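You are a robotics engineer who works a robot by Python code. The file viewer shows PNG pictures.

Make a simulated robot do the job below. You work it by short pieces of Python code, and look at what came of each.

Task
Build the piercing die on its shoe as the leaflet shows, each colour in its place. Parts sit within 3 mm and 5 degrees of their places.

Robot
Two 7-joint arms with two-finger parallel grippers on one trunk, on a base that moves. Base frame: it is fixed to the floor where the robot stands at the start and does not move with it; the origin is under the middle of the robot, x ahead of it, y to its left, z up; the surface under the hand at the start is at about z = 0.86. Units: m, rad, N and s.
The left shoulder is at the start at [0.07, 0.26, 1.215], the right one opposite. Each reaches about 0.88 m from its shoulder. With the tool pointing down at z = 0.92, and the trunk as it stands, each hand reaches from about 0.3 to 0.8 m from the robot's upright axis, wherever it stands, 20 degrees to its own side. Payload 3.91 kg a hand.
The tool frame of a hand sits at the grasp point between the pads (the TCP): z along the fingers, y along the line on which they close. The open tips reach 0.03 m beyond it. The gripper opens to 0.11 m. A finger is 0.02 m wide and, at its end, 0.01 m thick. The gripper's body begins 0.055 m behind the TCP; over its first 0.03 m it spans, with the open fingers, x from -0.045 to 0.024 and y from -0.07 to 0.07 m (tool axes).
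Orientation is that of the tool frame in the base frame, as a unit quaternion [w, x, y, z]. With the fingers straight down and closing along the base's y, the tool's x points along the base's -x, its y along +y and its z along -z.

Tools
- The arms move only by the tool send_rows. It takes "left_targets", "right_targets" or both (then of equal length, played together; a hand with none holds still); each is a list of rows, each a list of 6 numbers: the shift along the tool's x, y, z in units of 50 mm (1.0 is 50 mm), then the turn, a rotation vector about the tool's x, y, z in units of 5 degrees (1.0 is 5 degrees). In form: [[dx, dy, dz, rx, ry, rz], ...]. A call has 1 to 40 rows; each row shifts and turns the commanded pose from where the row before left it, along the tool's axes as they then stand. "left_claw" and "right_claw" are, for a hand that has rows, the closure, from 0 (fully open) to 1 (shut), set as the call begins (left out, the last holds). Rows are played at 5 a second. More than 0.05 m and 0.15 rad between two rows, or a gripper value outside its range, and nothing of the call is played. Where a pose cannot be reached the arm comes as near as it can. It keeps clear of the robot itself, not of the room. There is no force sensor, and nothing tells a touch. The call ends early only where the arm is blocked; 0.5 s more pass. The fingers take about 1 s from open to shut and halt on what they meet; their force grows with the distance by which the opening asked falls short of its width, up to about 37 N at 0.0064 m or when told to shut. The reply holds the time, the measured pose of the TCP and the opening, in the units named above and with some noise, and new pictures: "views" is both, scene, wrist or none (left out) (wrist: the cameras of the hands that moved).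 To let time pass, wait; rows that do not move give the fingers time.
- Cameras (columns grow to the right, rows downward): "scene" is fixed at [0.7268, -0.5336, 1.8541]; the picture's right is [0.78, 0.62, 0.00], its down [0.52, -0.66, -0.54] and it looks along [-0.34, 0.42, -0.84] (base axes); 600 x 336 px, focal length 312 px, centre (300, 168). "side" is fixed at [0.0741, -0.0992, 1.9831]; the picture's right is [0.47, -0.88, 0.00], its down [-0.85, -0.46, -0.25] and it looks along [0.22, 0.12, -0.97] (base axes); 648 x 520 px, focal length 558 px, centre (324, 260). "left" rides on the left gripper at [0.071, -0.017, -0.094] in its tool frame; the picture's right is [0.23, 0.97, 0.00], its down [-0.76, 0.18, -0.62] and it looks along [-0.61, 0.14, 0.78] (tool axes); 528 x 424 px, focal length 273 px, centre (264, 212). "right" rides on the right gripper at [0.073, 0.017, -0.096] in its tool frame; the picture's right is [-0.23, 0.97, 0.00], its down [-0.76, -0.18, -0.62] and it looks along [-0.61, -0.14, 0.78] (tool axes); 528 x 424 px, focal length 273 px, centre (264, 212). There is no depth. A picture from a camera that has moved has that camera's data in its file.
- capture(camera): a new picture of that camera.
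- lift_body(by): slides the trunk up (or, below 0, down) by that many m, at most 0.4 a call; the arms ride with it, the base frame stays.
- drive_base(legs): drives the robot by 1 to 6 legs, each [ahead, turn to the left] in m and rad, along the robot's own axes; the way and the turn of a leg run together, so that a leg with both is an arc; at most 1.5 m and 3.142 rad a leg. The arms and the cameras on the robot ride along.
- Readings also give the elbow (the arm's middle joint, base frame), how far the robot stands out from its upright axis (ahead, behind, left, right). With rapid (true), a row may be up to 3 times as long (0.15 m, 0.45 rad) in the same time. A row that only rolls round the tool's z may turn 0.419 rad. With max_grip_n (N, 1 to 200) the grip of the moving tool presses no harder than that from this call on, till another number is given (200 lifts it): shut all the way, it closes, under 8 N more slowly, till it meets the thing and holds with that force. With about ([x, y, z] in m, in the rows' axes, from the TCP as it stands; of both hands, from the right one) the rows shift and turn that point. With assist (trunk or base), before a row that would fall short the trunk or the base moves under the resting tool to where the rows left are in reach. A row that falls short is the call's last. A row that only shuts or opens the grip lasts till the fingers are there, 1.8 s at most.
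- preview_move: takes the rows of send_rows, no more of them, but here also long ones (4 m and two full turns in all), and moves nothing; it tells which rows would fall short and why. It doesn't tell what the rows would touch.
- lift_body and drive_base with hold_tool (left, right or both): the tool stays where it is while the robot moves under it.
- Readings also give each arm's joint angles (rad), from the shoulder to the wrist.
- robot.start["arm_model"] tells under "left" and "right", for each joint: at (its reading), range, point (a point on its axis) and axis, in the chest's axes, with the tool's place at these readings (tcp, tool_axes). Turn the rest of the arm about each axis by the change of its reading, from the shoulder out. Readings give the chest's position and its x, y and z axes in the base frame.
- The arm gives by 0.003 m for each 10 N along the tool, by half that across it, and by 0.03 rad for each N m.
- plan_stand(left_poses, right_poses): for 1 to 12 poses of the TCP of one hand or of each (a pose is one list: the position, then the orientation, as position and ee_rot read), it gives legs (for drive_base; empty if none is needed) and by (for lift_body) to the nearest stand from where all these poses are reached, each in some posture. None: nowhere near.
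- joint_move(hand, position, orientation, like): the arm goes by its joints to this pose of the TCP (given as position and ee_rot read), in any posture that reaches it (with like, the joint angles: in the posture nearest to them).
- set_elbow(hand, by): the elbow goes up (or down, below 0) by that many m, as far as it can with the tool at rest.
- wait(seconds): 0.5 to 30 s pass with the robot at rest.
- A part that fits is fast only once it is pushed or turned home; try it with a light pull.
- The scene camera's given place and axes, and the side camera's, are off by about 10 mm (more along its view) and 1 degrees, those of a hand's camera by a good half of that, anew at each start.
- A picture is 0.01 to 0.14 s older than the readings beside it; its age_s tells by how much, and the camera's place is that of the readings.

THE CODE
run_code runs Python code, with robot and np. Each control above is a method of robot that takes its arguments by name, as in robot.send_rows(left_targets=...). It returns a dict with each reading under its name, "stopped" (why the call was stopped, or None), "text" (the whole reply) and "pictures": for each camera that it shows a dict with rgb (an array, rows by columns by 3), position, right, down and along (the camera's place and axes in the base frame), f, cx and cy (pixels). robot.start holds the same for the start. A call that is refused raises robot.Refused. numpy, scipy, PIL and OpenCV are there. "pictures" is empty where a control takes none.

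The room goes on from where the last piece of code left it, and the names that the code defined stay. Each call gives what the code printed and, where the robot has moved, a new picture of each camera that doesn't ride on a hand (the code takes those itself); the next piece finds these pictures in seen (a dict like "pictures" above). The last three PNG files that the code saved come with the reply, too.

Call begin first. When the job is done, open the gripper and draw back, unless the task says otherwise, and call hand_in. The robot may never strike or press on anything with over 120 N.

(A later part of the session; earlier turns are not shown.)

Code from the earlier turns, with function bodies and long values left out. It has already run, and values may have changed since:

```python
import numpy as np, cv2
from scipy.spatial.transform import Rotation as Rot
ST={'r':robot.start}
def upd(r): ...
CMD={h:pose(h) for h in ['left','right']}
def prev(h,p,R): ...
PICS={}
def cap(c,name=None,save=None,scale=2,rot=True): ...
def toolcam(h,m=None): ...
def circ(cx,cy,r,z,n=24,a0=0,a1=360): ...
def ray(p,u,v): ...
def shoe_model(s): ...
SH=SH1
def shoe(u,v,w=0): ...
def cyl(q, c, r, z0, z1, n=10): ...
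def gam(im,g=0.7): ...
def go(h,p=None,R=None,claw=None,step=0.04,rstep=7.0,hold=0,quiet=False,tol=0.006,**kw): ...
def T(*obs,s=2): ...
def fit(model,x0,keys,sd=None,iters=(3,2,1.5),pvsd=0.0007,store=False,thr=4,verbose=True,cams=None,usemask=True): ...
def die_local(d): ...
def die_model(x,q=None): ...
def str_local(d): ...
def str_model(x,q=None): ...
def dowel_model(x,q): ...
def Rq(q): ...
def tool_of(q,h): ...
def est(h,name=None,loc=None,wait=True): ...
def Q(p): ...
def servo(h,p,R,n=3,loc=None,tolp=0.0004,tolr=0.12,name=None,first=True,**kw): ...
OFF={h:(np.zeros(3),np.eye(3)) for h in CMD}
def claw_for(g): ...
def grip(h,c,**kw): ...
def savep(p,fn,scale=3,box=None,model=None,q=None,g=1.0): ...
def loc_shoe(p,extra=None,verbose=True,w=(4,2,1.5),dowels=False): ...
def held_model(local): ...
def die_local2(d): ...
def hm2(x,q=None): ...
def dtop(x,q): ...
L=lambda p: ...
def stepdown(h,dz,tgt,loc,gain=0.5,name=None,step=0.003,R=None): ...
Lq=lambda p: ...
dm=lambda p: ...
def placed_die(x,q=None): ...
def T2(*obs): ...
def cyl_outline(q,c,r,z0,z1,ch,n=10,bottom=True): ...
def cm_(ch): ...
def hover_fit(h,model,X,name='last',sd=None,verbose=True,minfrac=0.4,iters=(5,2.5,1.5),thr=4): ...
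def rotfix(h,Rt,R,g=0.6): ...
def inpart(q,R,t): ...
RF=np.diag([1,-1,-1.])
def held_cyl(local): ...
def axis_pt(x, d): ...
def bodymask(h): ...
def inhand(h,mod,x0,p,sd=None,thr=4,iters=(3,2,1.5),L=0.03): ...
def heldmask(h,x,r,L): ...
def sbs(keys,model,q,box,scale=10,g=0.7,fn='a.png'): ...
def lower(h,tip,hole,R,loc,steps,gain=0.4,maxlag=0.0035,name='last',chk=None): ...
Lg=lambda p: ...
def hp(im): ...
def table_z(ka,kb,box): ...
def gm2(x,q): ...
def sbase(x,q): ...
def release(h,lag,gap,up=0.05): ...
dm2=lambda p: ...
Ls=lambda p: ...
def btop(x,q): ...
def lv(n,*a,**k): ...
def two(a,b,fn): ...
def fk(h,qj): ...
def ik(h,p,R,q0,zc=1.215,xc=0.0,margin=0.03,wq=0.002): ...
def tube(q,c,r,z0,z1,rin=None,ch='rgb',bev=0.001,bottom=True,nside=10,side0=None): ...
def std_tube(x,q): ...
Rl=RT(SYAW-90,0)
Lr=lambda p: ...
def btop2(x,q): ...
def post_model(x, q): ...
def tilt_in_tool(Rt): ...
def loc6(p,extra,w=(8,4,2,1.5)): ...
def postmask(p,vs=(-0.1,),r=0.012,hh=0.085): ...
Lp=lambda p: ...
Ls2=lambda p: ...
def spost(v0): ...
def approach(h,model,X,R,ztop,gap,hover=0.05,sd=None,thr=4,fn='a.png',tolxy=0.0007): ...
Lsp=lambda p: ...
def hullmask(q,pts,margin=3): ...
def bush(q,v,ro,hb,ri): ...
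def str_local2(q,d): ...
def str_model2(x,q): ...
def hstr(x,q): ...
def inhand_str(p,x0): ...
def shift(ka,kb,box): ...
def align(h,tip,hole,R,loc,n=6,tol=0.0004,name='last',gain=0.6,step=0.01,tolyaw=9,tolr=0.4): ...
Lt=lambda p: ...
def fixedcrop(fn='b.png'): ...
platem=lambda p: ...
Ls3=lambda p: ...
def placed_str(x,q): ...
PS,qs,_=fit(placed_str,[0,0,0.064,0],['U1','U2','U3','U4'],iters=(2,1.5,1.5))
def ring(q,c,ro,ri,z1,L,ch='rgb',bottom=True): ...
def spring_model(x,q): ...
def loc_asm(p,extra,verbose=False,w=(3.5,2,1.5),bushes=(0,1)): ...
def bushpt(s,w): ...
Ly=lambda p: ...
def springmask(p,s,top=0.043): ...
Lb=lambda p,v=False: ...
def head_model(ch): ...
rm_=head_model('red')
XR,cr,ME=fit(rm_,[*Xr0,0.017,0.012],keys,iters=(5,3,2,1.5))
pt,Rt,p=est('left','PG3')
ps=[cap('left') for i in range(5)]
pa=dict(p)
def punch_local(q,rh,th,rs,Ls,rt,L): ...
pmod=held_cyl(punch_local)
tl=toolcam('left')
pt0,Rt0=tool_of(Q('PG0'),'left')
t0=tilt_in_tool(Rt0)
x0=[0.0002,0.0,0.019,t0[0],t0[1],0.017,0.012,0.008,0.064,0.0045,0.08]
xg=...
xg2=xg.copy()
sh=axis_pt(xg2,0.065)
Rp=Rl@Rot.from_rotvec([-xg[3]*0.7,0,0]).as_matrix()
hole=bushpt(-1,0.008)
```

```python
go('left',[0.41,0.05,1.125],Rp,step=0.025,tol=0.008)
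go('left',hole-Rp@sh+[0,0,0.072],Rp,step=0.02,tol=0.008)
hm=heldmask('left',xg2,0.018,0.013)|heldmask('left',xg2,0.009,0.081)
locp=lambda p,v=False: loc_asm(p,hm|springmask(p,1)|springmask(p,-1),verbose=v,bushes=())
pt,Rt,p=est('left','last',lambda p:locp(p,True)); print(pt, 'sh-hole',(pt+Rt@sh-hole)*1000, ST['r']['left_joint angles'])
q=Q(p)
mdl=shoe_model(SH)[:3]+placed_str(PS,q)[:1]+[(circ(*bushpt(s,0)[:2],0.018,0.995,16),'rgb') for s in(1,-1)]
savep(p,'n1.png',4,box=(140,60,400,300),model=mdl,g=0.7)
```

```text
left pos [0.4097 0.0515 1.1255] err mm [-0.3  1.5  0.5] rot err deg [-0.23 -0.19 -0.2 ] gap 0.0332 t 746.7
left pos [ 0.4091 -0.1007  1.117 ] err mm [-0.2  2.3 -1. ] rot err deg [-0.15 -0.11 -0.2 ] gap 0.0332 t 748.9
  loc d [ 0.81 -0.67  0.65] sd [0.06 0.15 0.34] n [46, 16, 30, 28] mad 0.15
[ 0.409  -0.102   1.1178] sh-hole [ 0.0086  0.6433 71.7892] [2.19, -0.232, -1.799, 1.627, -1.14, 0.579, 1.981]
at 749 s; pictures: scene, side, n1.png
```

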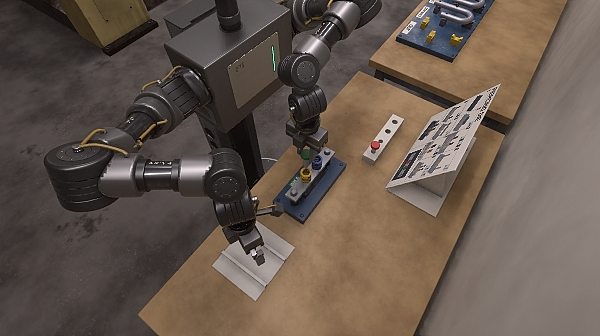

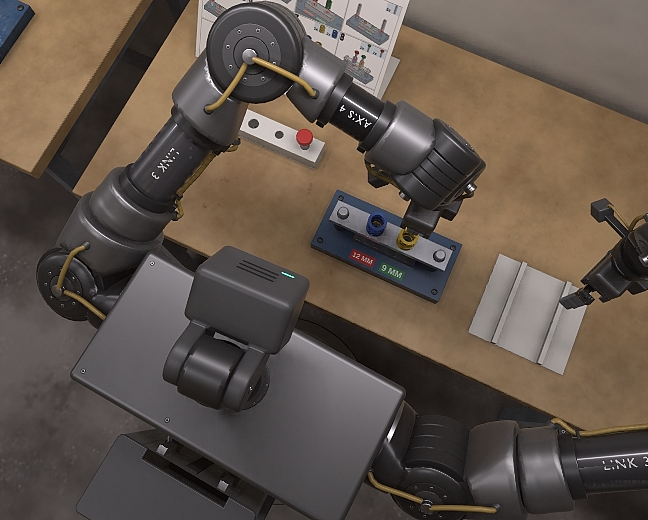

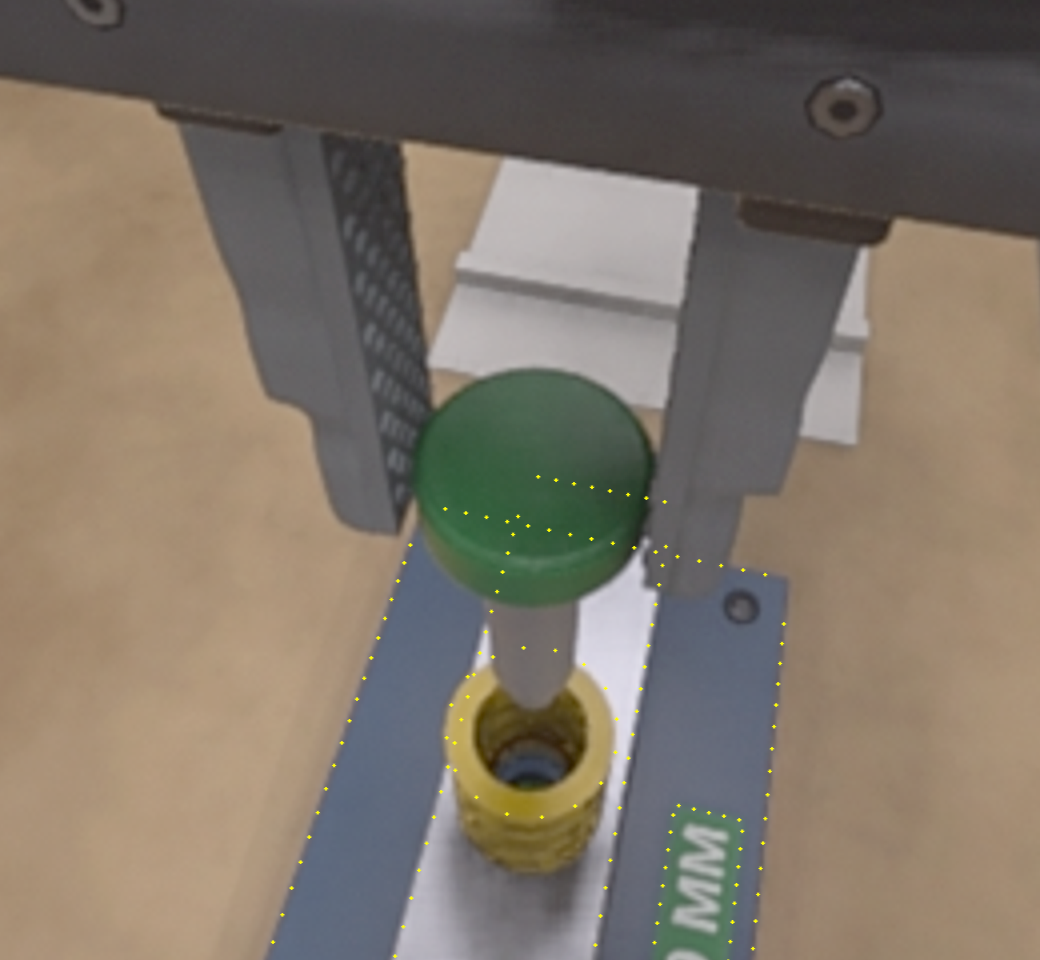

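```python
OFF['left']=(CMD['left'][0]-pt, CMD['left'][1]@Rt.T)
pt,Rt,p=align('left',sh,hole+[0,0,0.055],Rp,locp,n=4,tol=0.0005)
pt,Rt,p=lower('left',sh,hole,Rp,locp,[0.012,0.012,0.008,0.006],gain=0.5,maxlag=0.003)
q=Q(p)
mdl=shoe_model(SH)[:3]+placed_str(PS,q)[:1]
savep(p,'n1.png',4,box=(140,60,400,300),model=mdl,g=0.7); print(ST['r']['left_joint angles'])
```

```text
align err [-0.97 -1.92  0.08] deg [-0.24 -0.05  0.03]
 align err [-0.07 -0.19 -0.16] deg [-0.13  0.05  0.12]
 tip [-1.38  0.73 43.4 ] lag 0.2 cmd-true [ 0.9 -2.4] rot [ 0.23  0.02 -0.06] gap 0.0332
 tip [ 0.82 -0.1  32.53] lag 1.4 cmd-true [-0.1 -2.3] rot [-0.12 -0.3  -0.02] gap 0.0332
 tip [-0.55 -0.48 23.71] lag 0.6 cmd-true [ 1.  -1.9] rot [-0.1  -0.28  0.03] gap 0.0332
 tip [ 1.54 -1.02 16.89] lag -0.3 cmd-true [-0.8 -1.2] rot [-0.07 -0.23 -0.21] gap 0.0332
[2.08, -0.258, -1.848, 1.644, -1.114, 0.463, 2.002]
at 759 s; pictures: scene, side, n1.png
```

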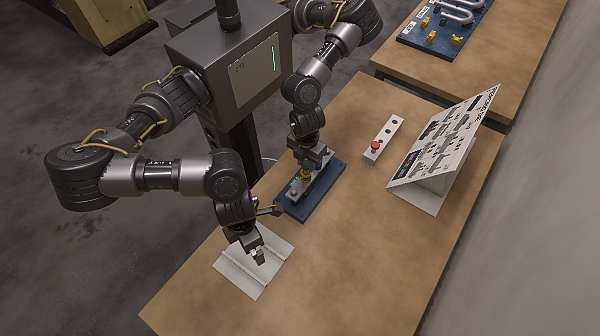

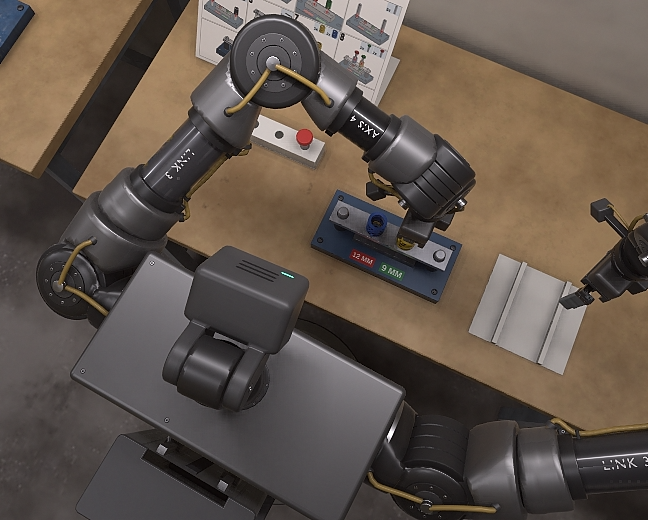

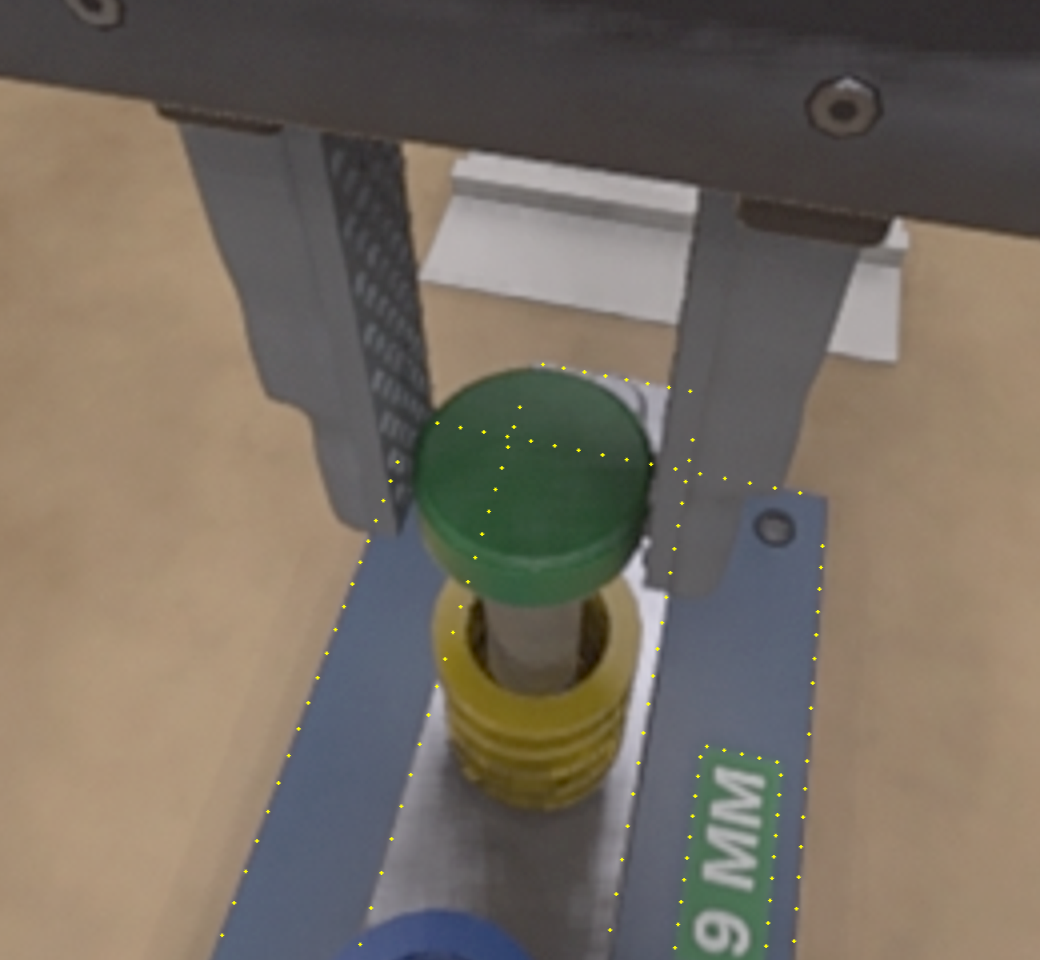

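```python
pt,Rt,p=lower('left',sh,hole,Rp,locp,[0.006,0.006],gain=0.5,maxlag=0.003)
OFF['left']=(CMD['left'][0]-pt, CMD['left'][1]@Rt.T)
for i in range(5):
    e=(pt+Rt@sh-hole)
    if np.hypot(*e[:2])<0.0005: break
    pt,Rt,p=lower('left',sh,hole,Rp,locp,[0.0],gain=0.6,maxlag=0.003)
pt,Rt,p=lower('left',sh,hole,Rp,locp,[0.003,0.003,0.003,0.003],gain=0.4,maxlag=0.003)
savep(p,'n1.png',4,box=(140,60,400,300),g=0.7)
```

```text
tip [-0.45  0.85 11.61] lag 0.5 cmd-true [-0.1 -2.6] rot [-0.09  0.16 -0.01] gap 0.0332
 tip [-0.37 -0.28  5.25] lag 0.1 cmd-true [ 0.1 -1.9] rot [-0.08  0.14 -0.04] gap 0.0332
 tip [ 0.26 -0.81  2.57] lag 0.4 cmd-true [-0.5 -1.1] rot [ 0.06  0.14 -0.06] gap 0.0332
 tip [ 0.18 -0.41  0.27] lag 1.1 cmd-true [-0.4 -1.3] rot [-0.08  0.02 -0.07] gap 0.0332
 tip [ 0.17 -0.24 -3.74] lag 0.1 cmd-true [-0.7 -1.3] rot [-0.05  0.16 -0.13] gap 0.0332
 tip [-0.03  0.08 -5.75] lag 1.1 cmd-true [-0.4 -1.8] rot [-0.17  0.02 -0.15] gap 0.0332
at 767 s; pictures: scene, side, n1.png
```

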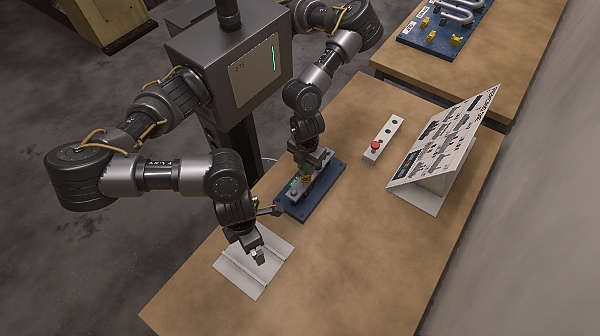

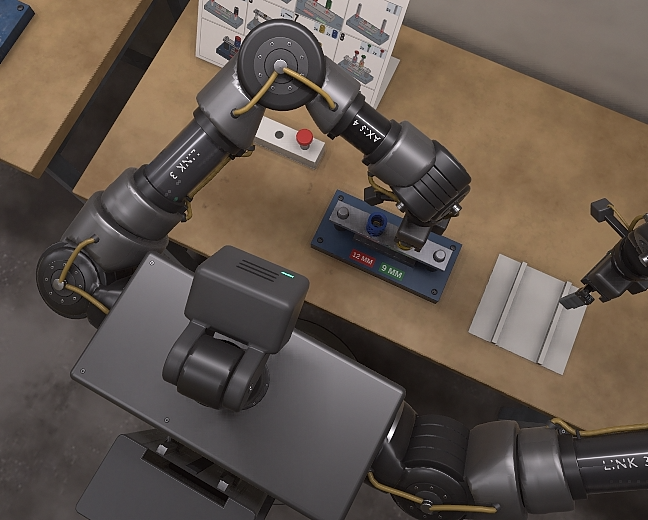

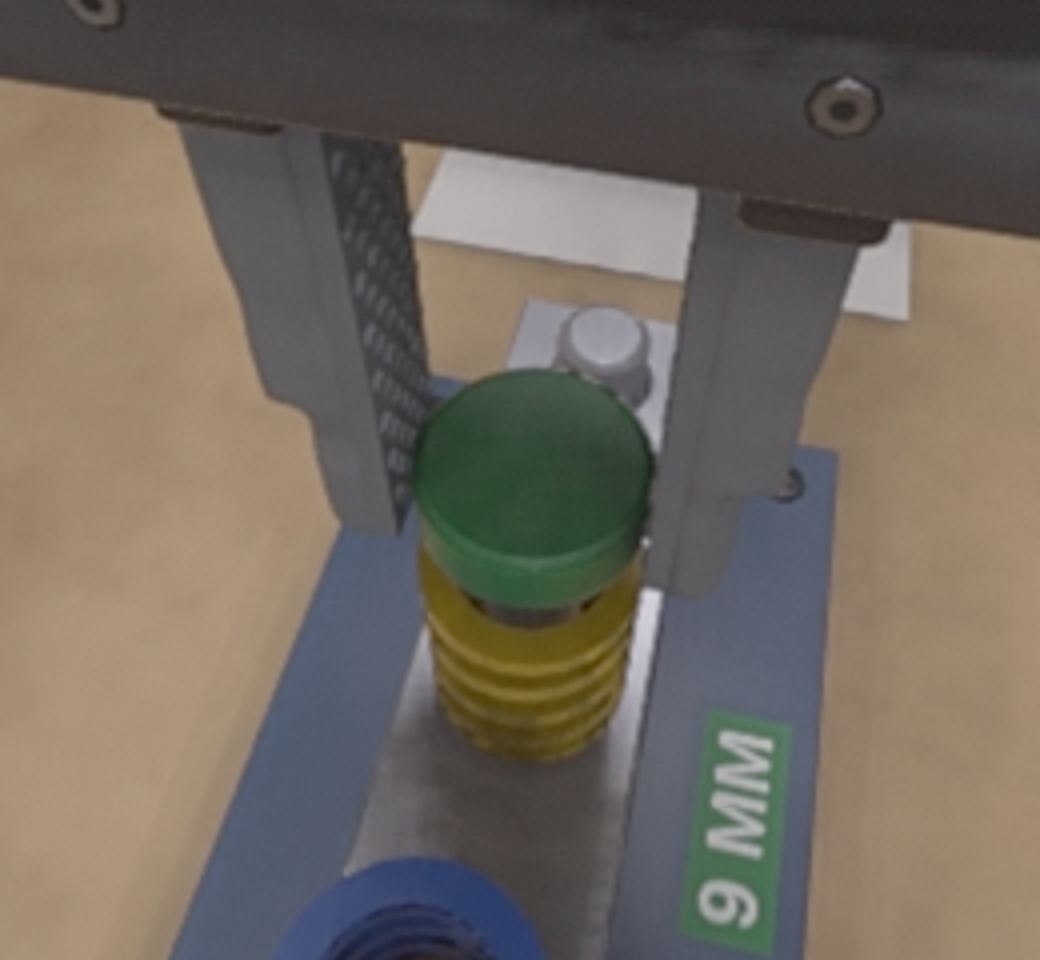

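```python
pt,Rt,p=lower('left',sh,hole,Rp,locp,[0.004,0.004,0.003,0.002,0.0015,0.0015,0.0015,0.001],gain=0.3,maxlag=0.0028)
savep(p,'n1.png',4,box=(140,60,400,300),g=0.7)
```

```text
tip [  0.03   0.21 -10.67] lag 0.2 cmd-true [-0.4 -2. ] rot [-0.18 -0.06 -0.05] gap 0.0332
 tip [  0.19   0.65 -14.39] lag 0.5 cmd-true [-0.8 -2.2] rot [ 0.11  0.13 -0.04] gap 0.0332
 tip [ -0.07   0.33 -18.2 ] lag -0.4 cmd-true [-0.8 -1.9] rot [ 0.17  0.28 -0.12] gap 0.0332
 tip [  0.14   0.66 -19.41] lag 0.4 cmd-true [-0.8 -2.5] rot [0.02 0.02 0.31] gap 0.0332
 tip [  0.16   0.68 -19.5 ] lag 1.8 cmd-true [-0.7 -2.7] rot [ 0.03 -0.05  0.31] gap 0.0332
 tip [  0.08   0.41 -19.6 ] lag 3.2 cmd-true [-0.5 -2.5] rot [ 0.08 -0.15  0.13] gap 0.0332
 contact
at 773 s; pictures: scene, side, n1.png
```

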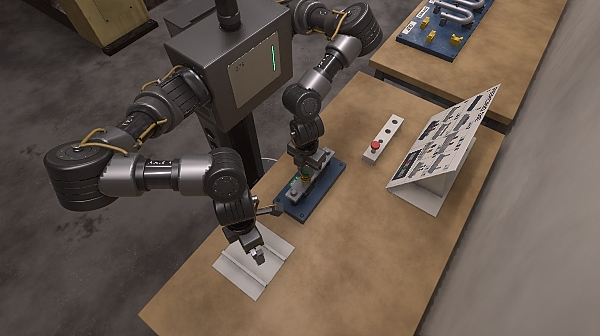

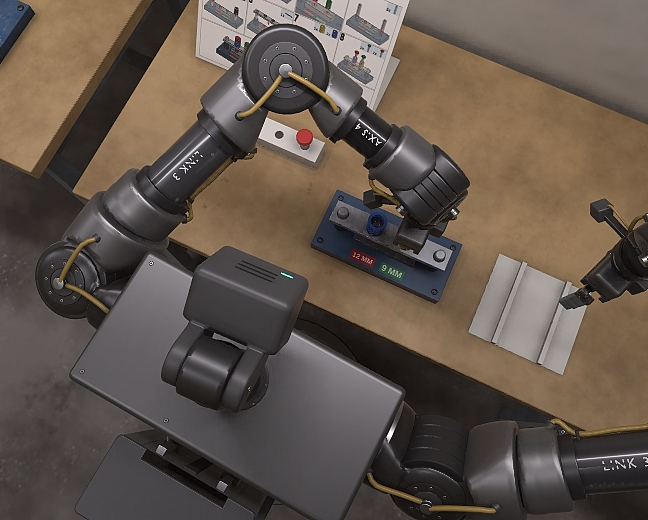

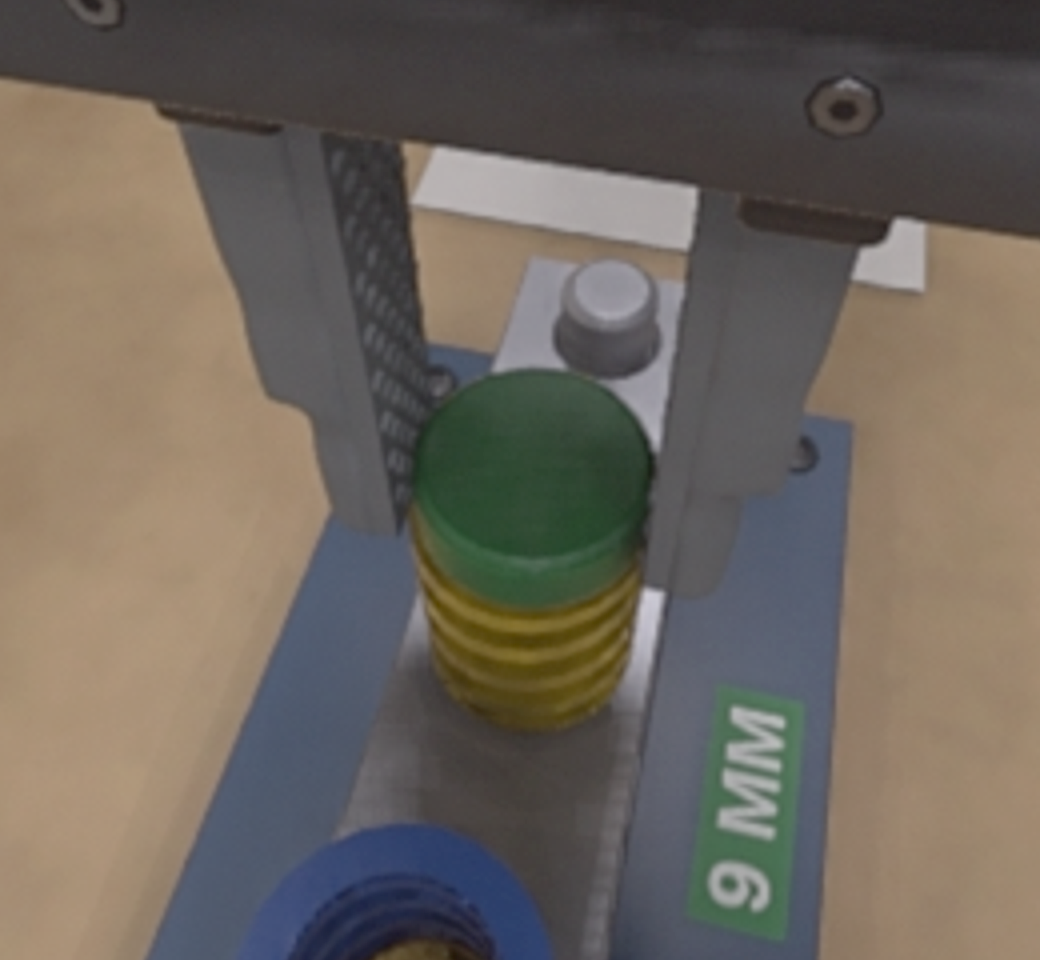

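```python
release('left',0.0025,0.052,up=0.05)
pt,Rt,p=est('left','PGdone'); savep(p,'n1.png',4,box=(140,60,400,300),g=0.7)
go('left',[0.42,-0.05,1.09],Rl,step=0.02,tol=0.008)
go('left',[0.515,0.175,1.06],Rl,step=0.03,tol=0.008)
rel,pt,Rt,p,x=approach('left',rm_,XR,Rl,0.0195,0.052)
```

```text
gap 0.052
left pos [ 0.409  -0.1041  1.076 ] err mm [0.4 1.1 0.2] rot err deg [-0.23 -0.13 -0.01] gap 0.052 t 776.8
left pos [ 0.4192 -0.0495  1.0901] err mm [-0.8  0.5  0.1] rot err deg [-0.32 -0.01 -0.36] gap 0.052 t 778.4
left pos [0.5156 0.177  1.0574] err mm [ 0.6  2.  -2.6] rot err deg [-0.24 -0.09 -0.36] gap 0.052 t 780.9
 part [0.516  0.1758 0.9425] - tcp (base) [ -1.36  -1.97 -57.45] in tool [-1.74 -1.42 57.45] edges 38/38
 part [0.5148 0.1748 0.9422] - tcp (base) [ -0.74   0.72 -38.96] in tool [ 0.94 -0.71 38.95] edges 38/38
 part [0.5148 0.1755 0.9427] - tcp (base) [ -0.22   0.4  -20.2 ] in tool [ 0.51 -0.22 20.19] edges 38/38
[0.515  0.1751 0.9629] [-0.2611 -0.0725  0.1466] [1.92, 0.354, -2.178, 1.833, -1.023, 0.197, 1.499]
at 786 s; pictures: scene, side, n1.png, a.png
```

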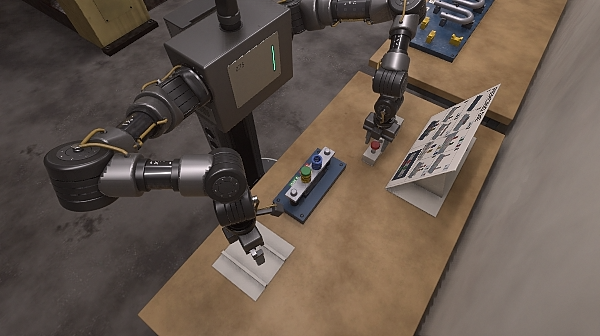

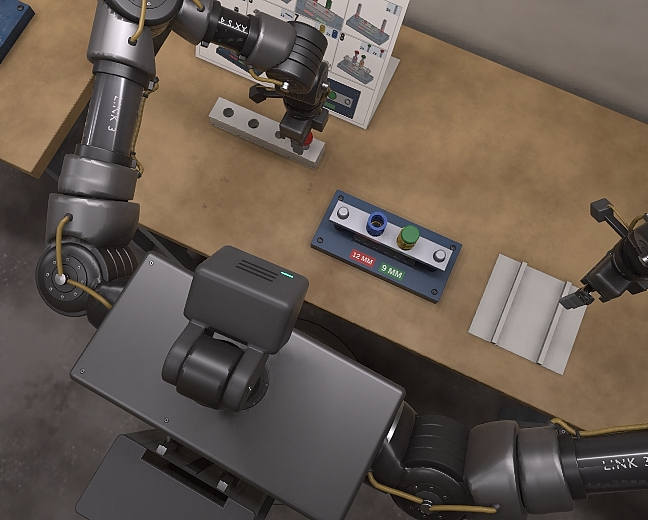

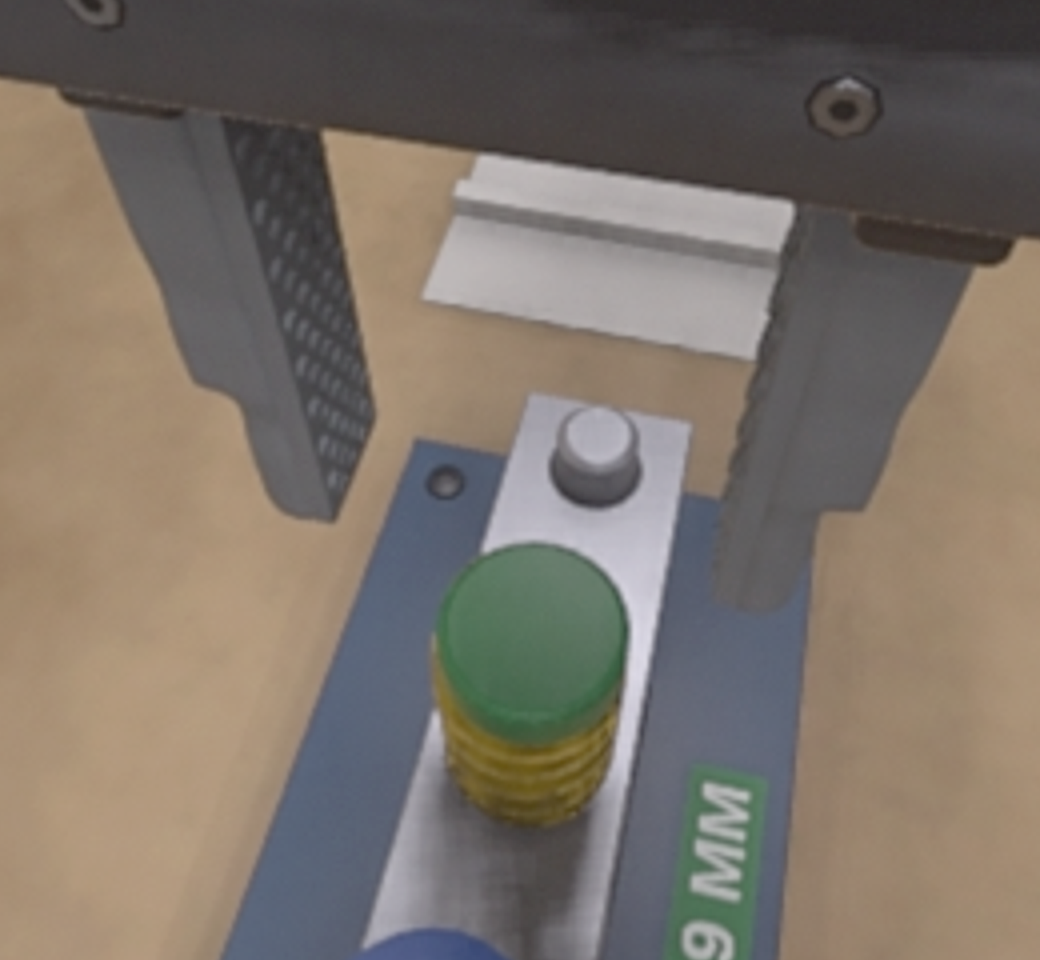

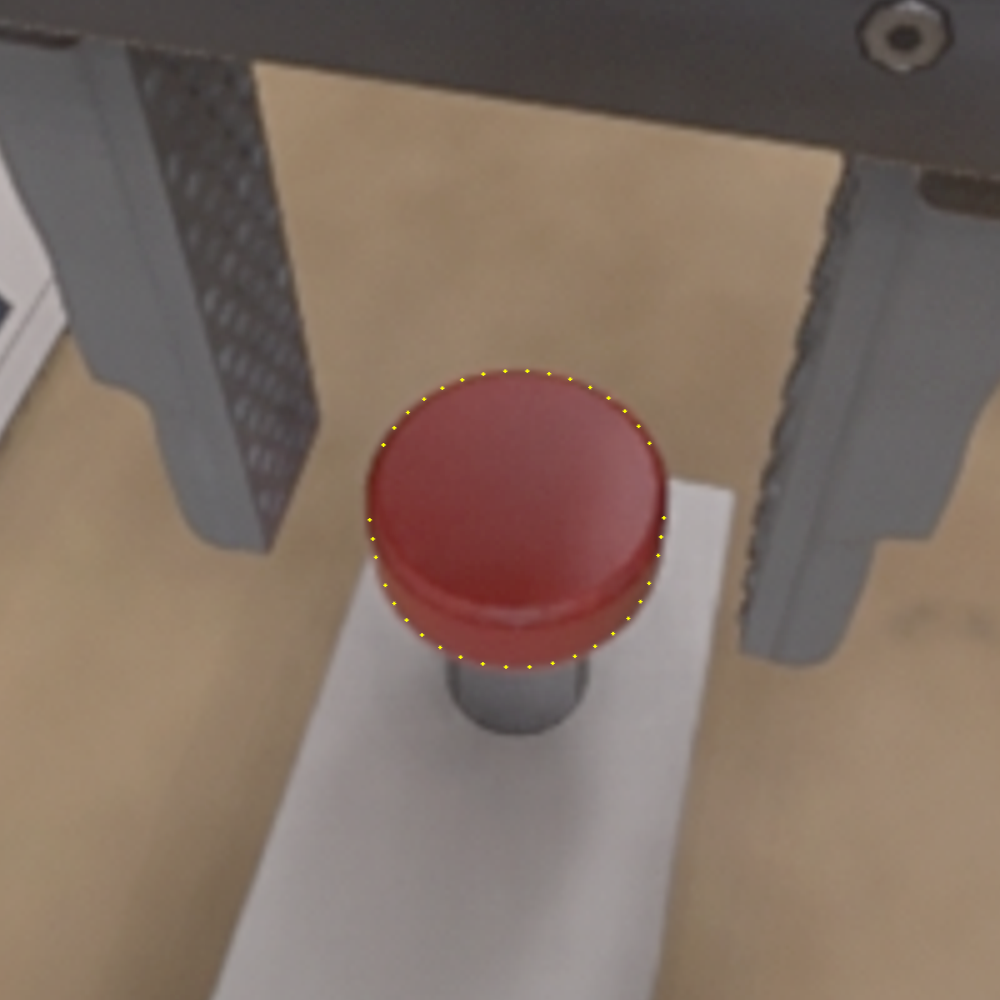

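```python
grip('left',claw_for(0.038)); grip('left',1.0,max_grip_n=30); upd(robot.wait(seconds=0.5))
pt,Rt0,p0=est('left','PR0'); print(pt, ST['r']['left_finger_gap'])
go('left',CMD['left'][0]+[0,0,0.012],step=0.004,tol=0.008)
go('left',CMD['left'][0]+[0,0,0.05],step=0.008,tol=0.008)
go('left',[0.515,0.175,1.075],Rl,step=0.015,tol=0.008)
go('left',[0.42,0.22,1.12],Rl,step=0.02,tol=0.008)
pt,Rt,p=est('left','PR3'); 
ps=[cap('left') for i in range(5)]
pa=dict(p); pa['rgb']=np.mean([k['rgb'] for k in ps+[p]],0).astype(np.uint8); PICS['PR3a']=pa
t0=tilt_in_tool(Rt0); print('tilt at grip',np.degrees(t0))
x0=[-0.0003,-0.0002,0.0212,t0[0],t0[1],0.017,0.0107,0.008,0.065,0.006,0.079]
xr=inhand('left',pmod,x0,pa,sd=[.002,.001,.001,.01,.002,1e-6,.001,.001,.01,1e-6,.01],thr=2,L=0.079,iters=(4,2.5,1.5))
savep(pa,'n2.png',9,box=(225,105,320,220),g=0.7,model=pmod(xr,tl),q=tl)
```

```text
gap 0.0382
gap 0.0334
[0.5155 0.1759 0.962 ] 0.0334
left pos [0.5144 0.1752 0.9751] err mm [0.1 1.4 0.9] rot err deg [-0.08 -0.49  0.09] gap 0.0334 t 791.4
left pos [0.5147 0.1759 1.0238] err mm [ 0.4  2.1 -0.4] rot err deg [-0.08 -0.49  0.09] gap 0.0334 t 793.2
left pos [0.5157 0.1753 1.0746] err mm [ 0.7  0.3 -0.4] rot err deg [-0.17  0.16 -0.2 ] gap 0.0334 t 794.5
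left pos [0.4208 0.2218 1.117 ] err mm [ 0.8  1.8 -3. ] rot err deg [-0.17  0.16 -0.2 ] gap 0.0334 t 796.3
tilt at grip [ 0.3723 -0.1715]
   in hand top [-0.88 -0.14 21.42] tilt [ 0.35 -0.17] tip [ -1.11  -0.63 100.42] edges 63/63 [17.   10.72  7.6  67.62  6.   79.06]
at 797 s; pictures: scene, side, n2.png
```

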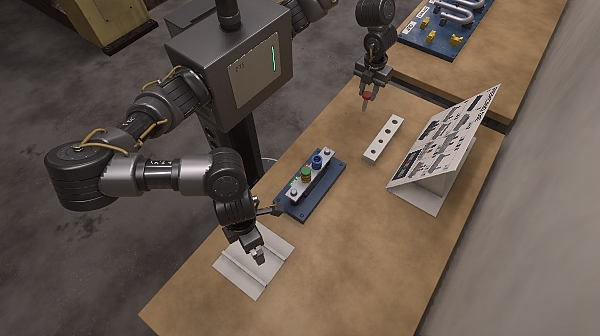

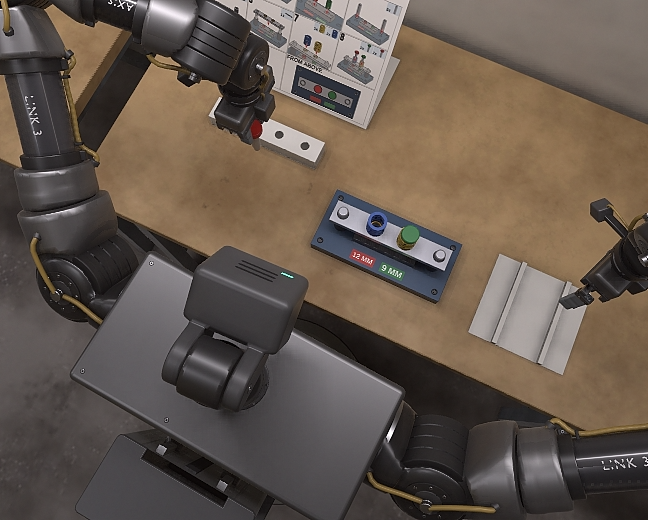

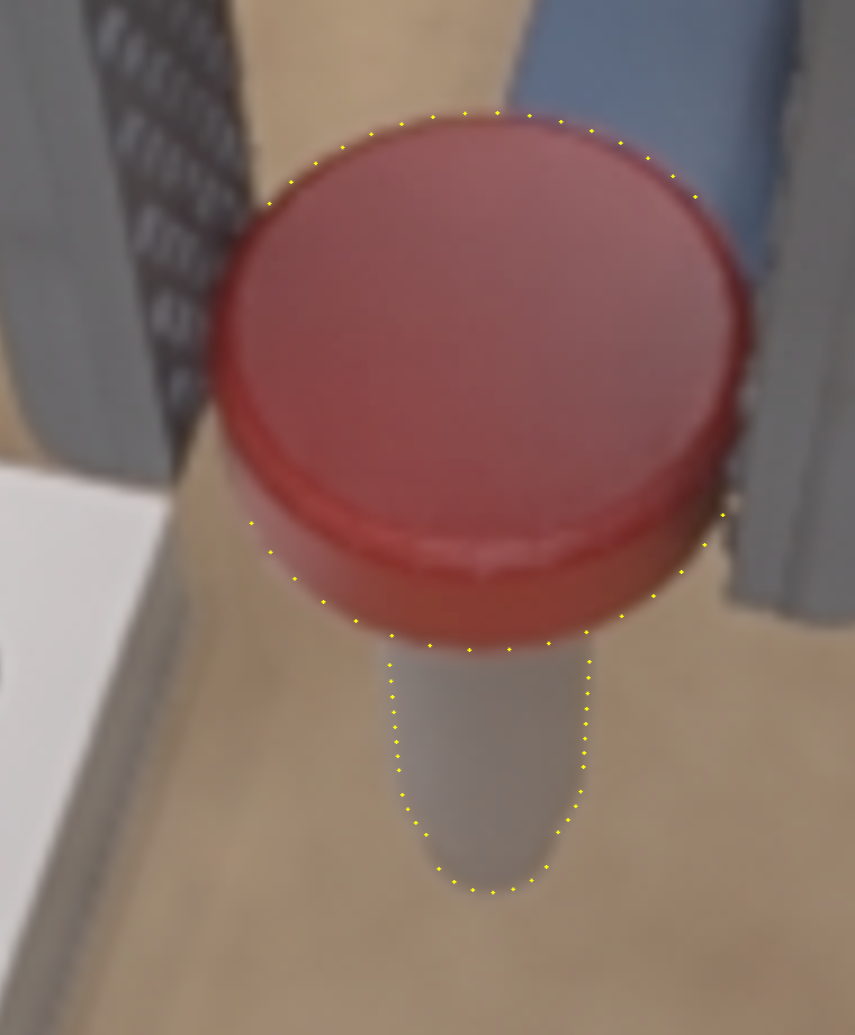

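```python
xr2=xr.copy(); xr2[:3]+= [0.0003,0.0002,-0.0005]
sh=axis_pt(xr2,0.065); print(sh*1000)
Rp=Rl@Rot.from_rotvec([-xr[3]*0.6,-xr[4]*0.6,0]).as_matrix()
hole=bushpt(1,0.008)
go('left',[0.41,0.08,1.125],Rp,step=0.025,tol=0.008)
go('left',hole-Rp@sh+[0,0,0.072],Rp,step=0.02,tol=0.008)
hm=heldmask('left',xr2,0.018,0.013)|heldmask('left',xr2,0.009,0.081)
locp=lambda p,v=False: loc_asm(p,hm|springmask(p,1)|springmask(p,-1,0.055),verbose=v,bushes=())
pt,Rt,p=est('left','last',lambda p:locp(p,True)); print(pt, 'sh-hole',(pt+Rt@sh-hole)*1000, ST['r']['left_joint angles'])
OFF['left']=(CMD['left'][0]-pt, CMD['left'][1]@Rt.T)
pt,Rt,p=align('left',sh,hole+[0,0,0.056],Rp,locp,n=4,tol=0.0006)
q=Q(p)
mdl=shoe_model(SH)[:3]+placed_str(PS,q)[:1]+[(circ(*bushpt(s,0)[:2],0.018,0.995,16),'rgb') for s in(1,)]
savep(p,'n1.png',4,box=(140,30,400,300),model=mdl,g=0.7)
```

```text
[-0.772  -0.3454 85.9216]
left pos [0.4088 0.0794 1.1226] err mm [-1.2 -0.6 -2.4] rot err deg [-0.26 -0.45 -0.2 ] gap 0.0334 t 798.4
left pos [ 0.4043 -0.0393  1.1188] err mm [-1.3 -0.6 -0.4] rot err deg [-0.26 -0.45 -0.2 ] gap 0.0334 t 800.1
  loc d [ 0.2  -0.86  0.39] sd [0.06 0.17 0.33] n [49, 30, 27, 33] mad 0.24
[ 0.4043 -0.0401  1.1191] sh-hole [-0.6768 -1.606  71.9717] [2.227, -0.075, -1.829, 1.859, -1.077, 0.529, 2.042]
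 align err [-0.81 -0.34  0.29] deg [ 0.07 -0.22 -0.24]
 align err [-0.32 -1.03 -0.18] deg [ 0.05 -0.26 -0.3 ]
 align err [-0.37 -1.18  0.77] deg [-0.13  0.03  0.32]
 align err [-0.35 -1.23  0.71] deg [-0.13  0.03  0.32]
 align err [-0.05  0.96 -0.66] deg [ 0.41 -0.05 -0.18]
at 807 s; pictures: scene, side, n1.png
```

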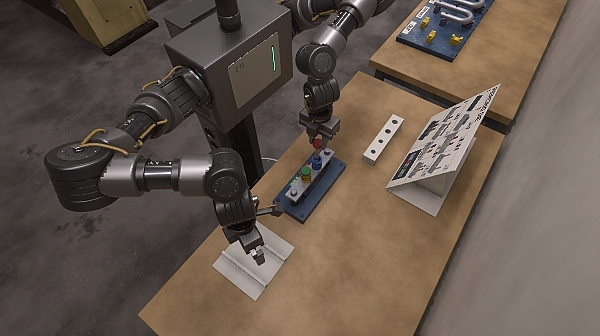

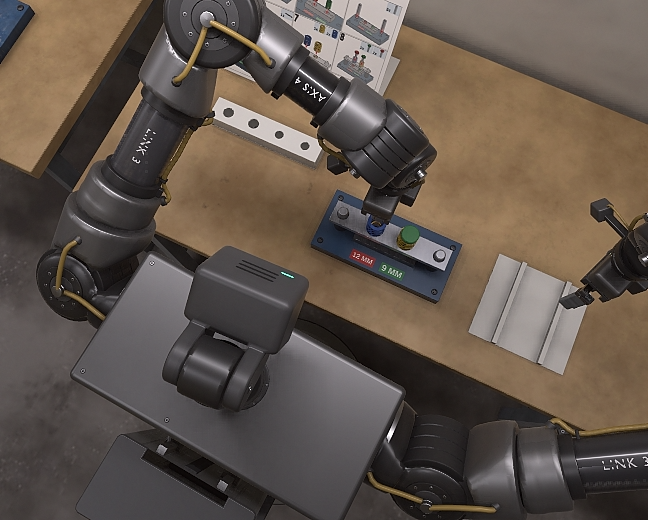

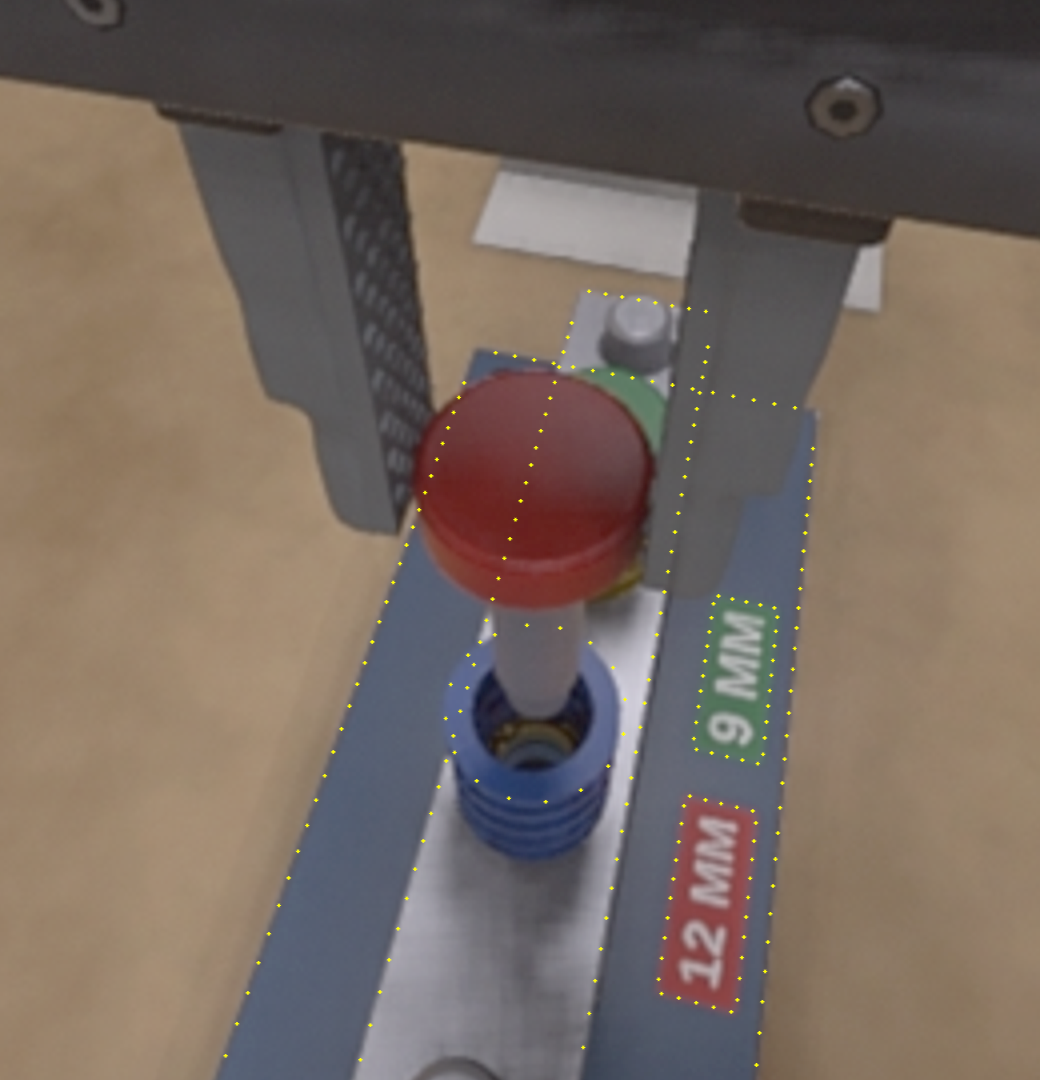

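```python
def lagnow(): return ST['lag0']-(CMD['left'][0]-ST['pt'])[2]
pt,Rt,p=lower('left',sh,hole,Rp,locp,[0.012,0.012,0.008,0.006,0.006,0.006],gain=0.4,maxlag=0.003)
assert lagnow()<0.003
for i in range(5):
    e=(pt+Rt@sh-hole)
    if np.hypot(*e[:2])<0.0005: break
    pt,Rt,p=lower('left',sh,hole,Rp,locp,[0.0],gain=0.5,maxlag=0.003)
pt,Rt,p=lower('left',sh,hole,Rp,locp,[0.003,0.003,0.003,0.003],gain=0.4,maxlag=0.003)
savep(p,'n1.png',4,box=(140,60,400,300),g=0.7)
```

```text
tip [-0.41 -0.41 44.68] lag 0.0 cmd-true [ 0.2 -0.6] rot [-0.34  0.05  0.24] gap 0.0334
 tip [ 0.29  0.1  33.14] lag 0.5 cmd-true [-0.3 -0.1] rot [0.37 0.03 0.25] gap 0.0334
 tip [ 0.5   0.1  24.86] lag 0.2 cmd-true [-0.6  0. ] rot [0.32 0.   0.23] gap 0.0334
 tip [ 0.6  -0.11 18.41] lag -0.2 cmd-true [-0.6 -0.3] rot [-0.09 -0.26  0.22] gap 0.0334
 tip [ 0.57  0.03 12.91] lag 0.3 cmd-true [-1.  -0.5] rot [-0.1  -0.04 -0.08] gap 0.0334
 tip [-0.4  0.2  6.3] lag -0.3 cmd-true [-0.2 -0.8] rot [-0.17 -0.04 -0.14] gap 0.0334
 tip [-0.18 -0.19  4.6 ] lag 0.9 cmd-true [-0.3 -0.5] rot [-0.13 -0.03 -0.14] gap 0.0334
 tip [-0.57 -0.76  1.17] lag 0.5 cmd-true [ 0.2 -0.1] rot [-0.28 -0.03 -0.14] gap 0.0334
 tip [ 0.03 -0.06 -2.46] lag -0.1 cmd-true [-0.5 -0.2] rot [ 0.04  0.22 -0.21] gap 0.0334
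 tip [ 0.06  0.59 -4.91] lag 0.4 cmd-true [-0.6 -0.8] rot [ 0.01  0.2  -0.06] gap 0.0334
at 822 s; pictures: scene, side, n1.png
```

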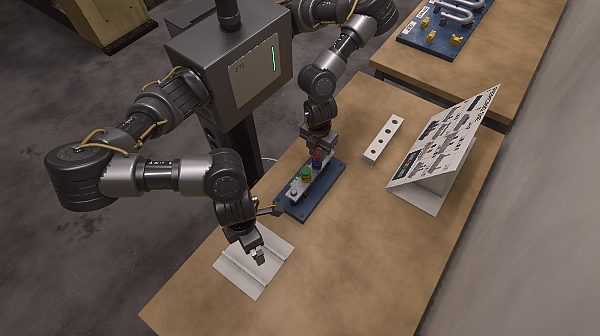

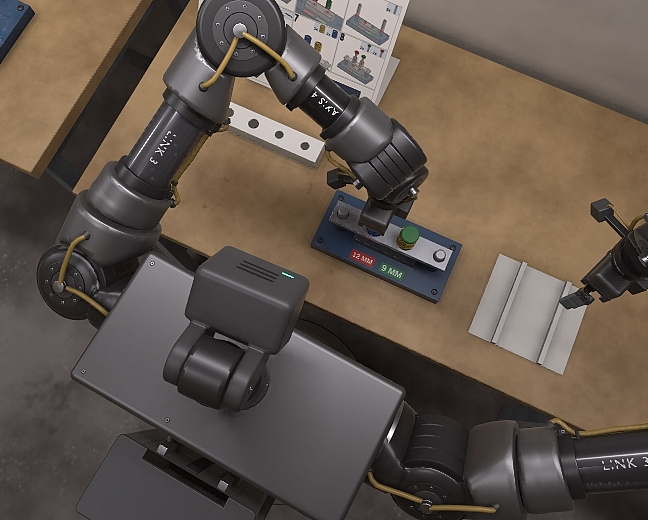

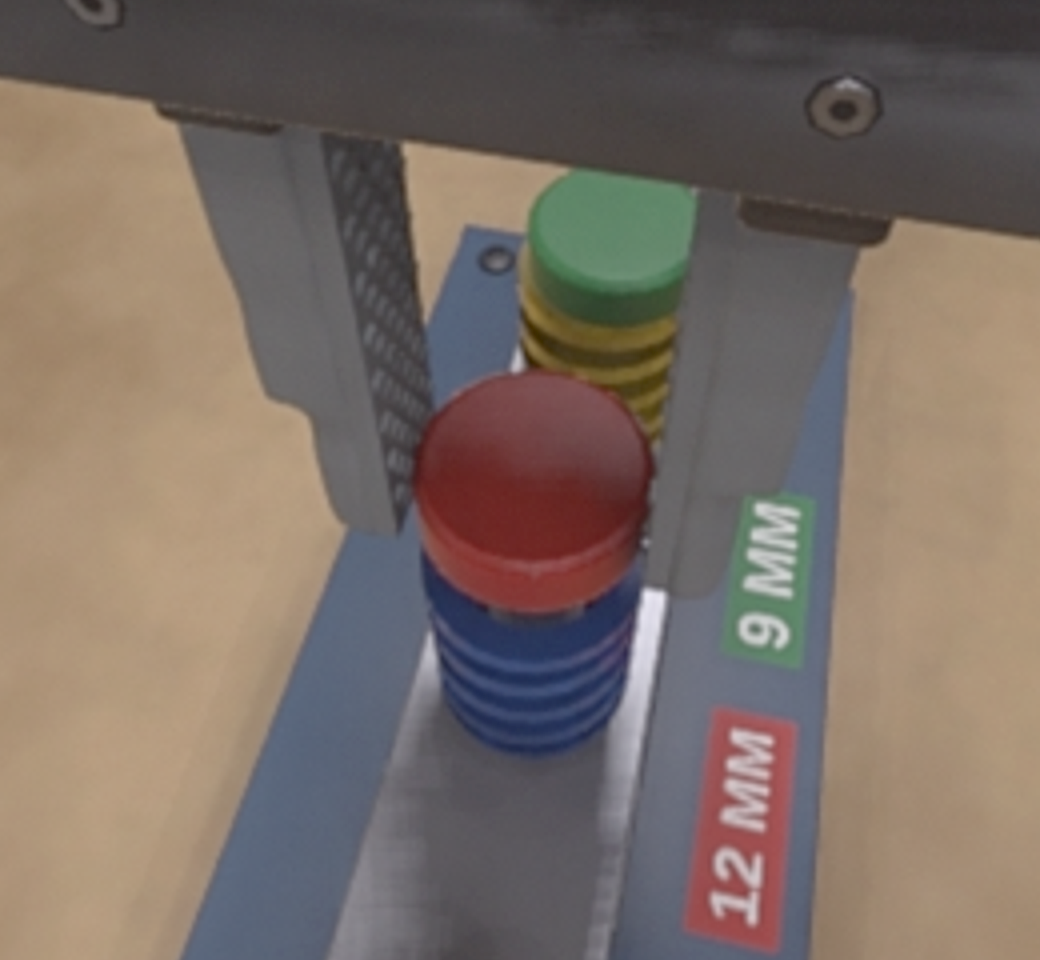

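```python
hmod=held_cyl(lambda q,*a: punch_local(q,*a)[:2])
def chk(p): inhand('left',hmod,xr,p,sd=[.002,.001,.0005,1e-6,1e-6]+[1e-6]*6,thr=2,L=0.079)
chk(PICS['PR3a']); chk(p)
pt,Rt,p=lower('left',sh,hole,Rp,locp,[0.004,0.004,0.003,0.002,0.0015,0.0015,0.0015,0.001],gain=0.3,maxlag=0.0025,chk=chk)
savep(p,'n1.png',4,box=(140,60,400,300),g=0.7)
```

```text
in hand top [-0.89 -0.12 21.45] tilt [ 0.35 -0.17] tip [ -1.13  -0.61 100.45] edges 32/32 [17.   10.72  7.6  67.62  6.   79.06]
   in hand top [-0.22  0.1  21.36] tilt [ 0.35 -0.17] tip [ -0.46  -0.39 100.36] edges 32/32 [17.   10.72  7.6  67.62  6.   79.06]
 tip [-0.04  1.04 -9.53] lag -0.2 cmd-true [-0.7 -1.3] rot [0.1  0.22 0.01] gap 0.0334
   in hand top [-0.12 -0.01 21.25] tilt [ 0.35 -0.17] tip [ -0.35  -0.5  100.25] edges 30/32 [17.   10.72  7.6  67.62  6.   79.06]
 tip [ -0.27   0.31 -12.88] lag 0.5 cmd-true [-0.5 -0.5] rot [ 0.32  0.19 -0.16] gap 0.0334
   in hand top [-0.15 -0.02 21.33] tilt [ 0.35 -0.17] tip [ -0.38  -0.51 100.33] edges 30/32 [17.   10.72  7.6  67.62  6.   79.06]
 tip [ -0.14   0.5  -16.45] lag -0.1 cmd-true [-0.2 -1.3] rot [-0.1  -0.11 -0.08] gap 0.0334
   in hand top [-0.09 -0.03 21.18] tilt [ 0.35 -0.17] tip [ -0.33  -0.51 100.18] edges 31/32 [17.   10.72  7.6  67.62  6.   79.06]
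 tip [  0.     0.76 -18.13] lag 0.2 cmd-true [-0.2 -1.8] rot [-0.16 -0.12 -0.04] gap 0.0334
   in hand top [-0.23  0.06 21.25] tilt [ 0.35 -0.17] tip [ -0.46  -0.43 100.25] edges 31/32 [17.   10.72  7.6  67.62  6.   79.06]
 tip [  0.08   0.34 -20.19] lag -0.3 cmd-true [-0.3 -1.5] rot [-0.03 -0.05 -0.11] gap 0.0334
   in hand top [-0.27  0.07 21.26] tilt [ 0.35 -0.17] tip [ -0.51  -0.42 100.26] edges 31/32 [17.   10.72  7.6  67.62  6.   79.06]
 tip [  0.19   0.29 -20.41] lag 0.9 cmd-true [-0.4 -1.6] rot [-0.02 -0.06 -0.08] gap 0.0334
   in hand top [-0.31  0.02 21.3 ] tilt [ 0.35 -0.17] tip [ -0.55  -0.46 100.3 ] edges 31/32 [17.   10.72  7.6  67.62  6.   79.06]
 tip [  0.43   0.41 -20.63] lag 2.2 cmd-true [-0.7 -1.6] rot [ 0.1  -0.07  0.41] gap 0.0334
   in hand top [-0.37  0.06 21.44] tilt [ 0.35 -0.17] tip [ -0.6   -0.43 100.44] edges 31/32 [17.   10.72  7.6  67.62  6.   79.06]
 tip [  0.36   0.22 -20.77] lag 3.1 cmd-true [-0.6 -1.5] rot [ 0.12 -0.13  0.44] gap 0.0334
   in hand top [-0.33  0.05 21.35] tilt [ 0.35 -0.17] tip [ -0.57  -0.44 100.35] edges 31/32 [17.   10.72  7.6  67.62  6.   79.06]
 contact
at 831 s; pictures: scene, side, n1.png
```

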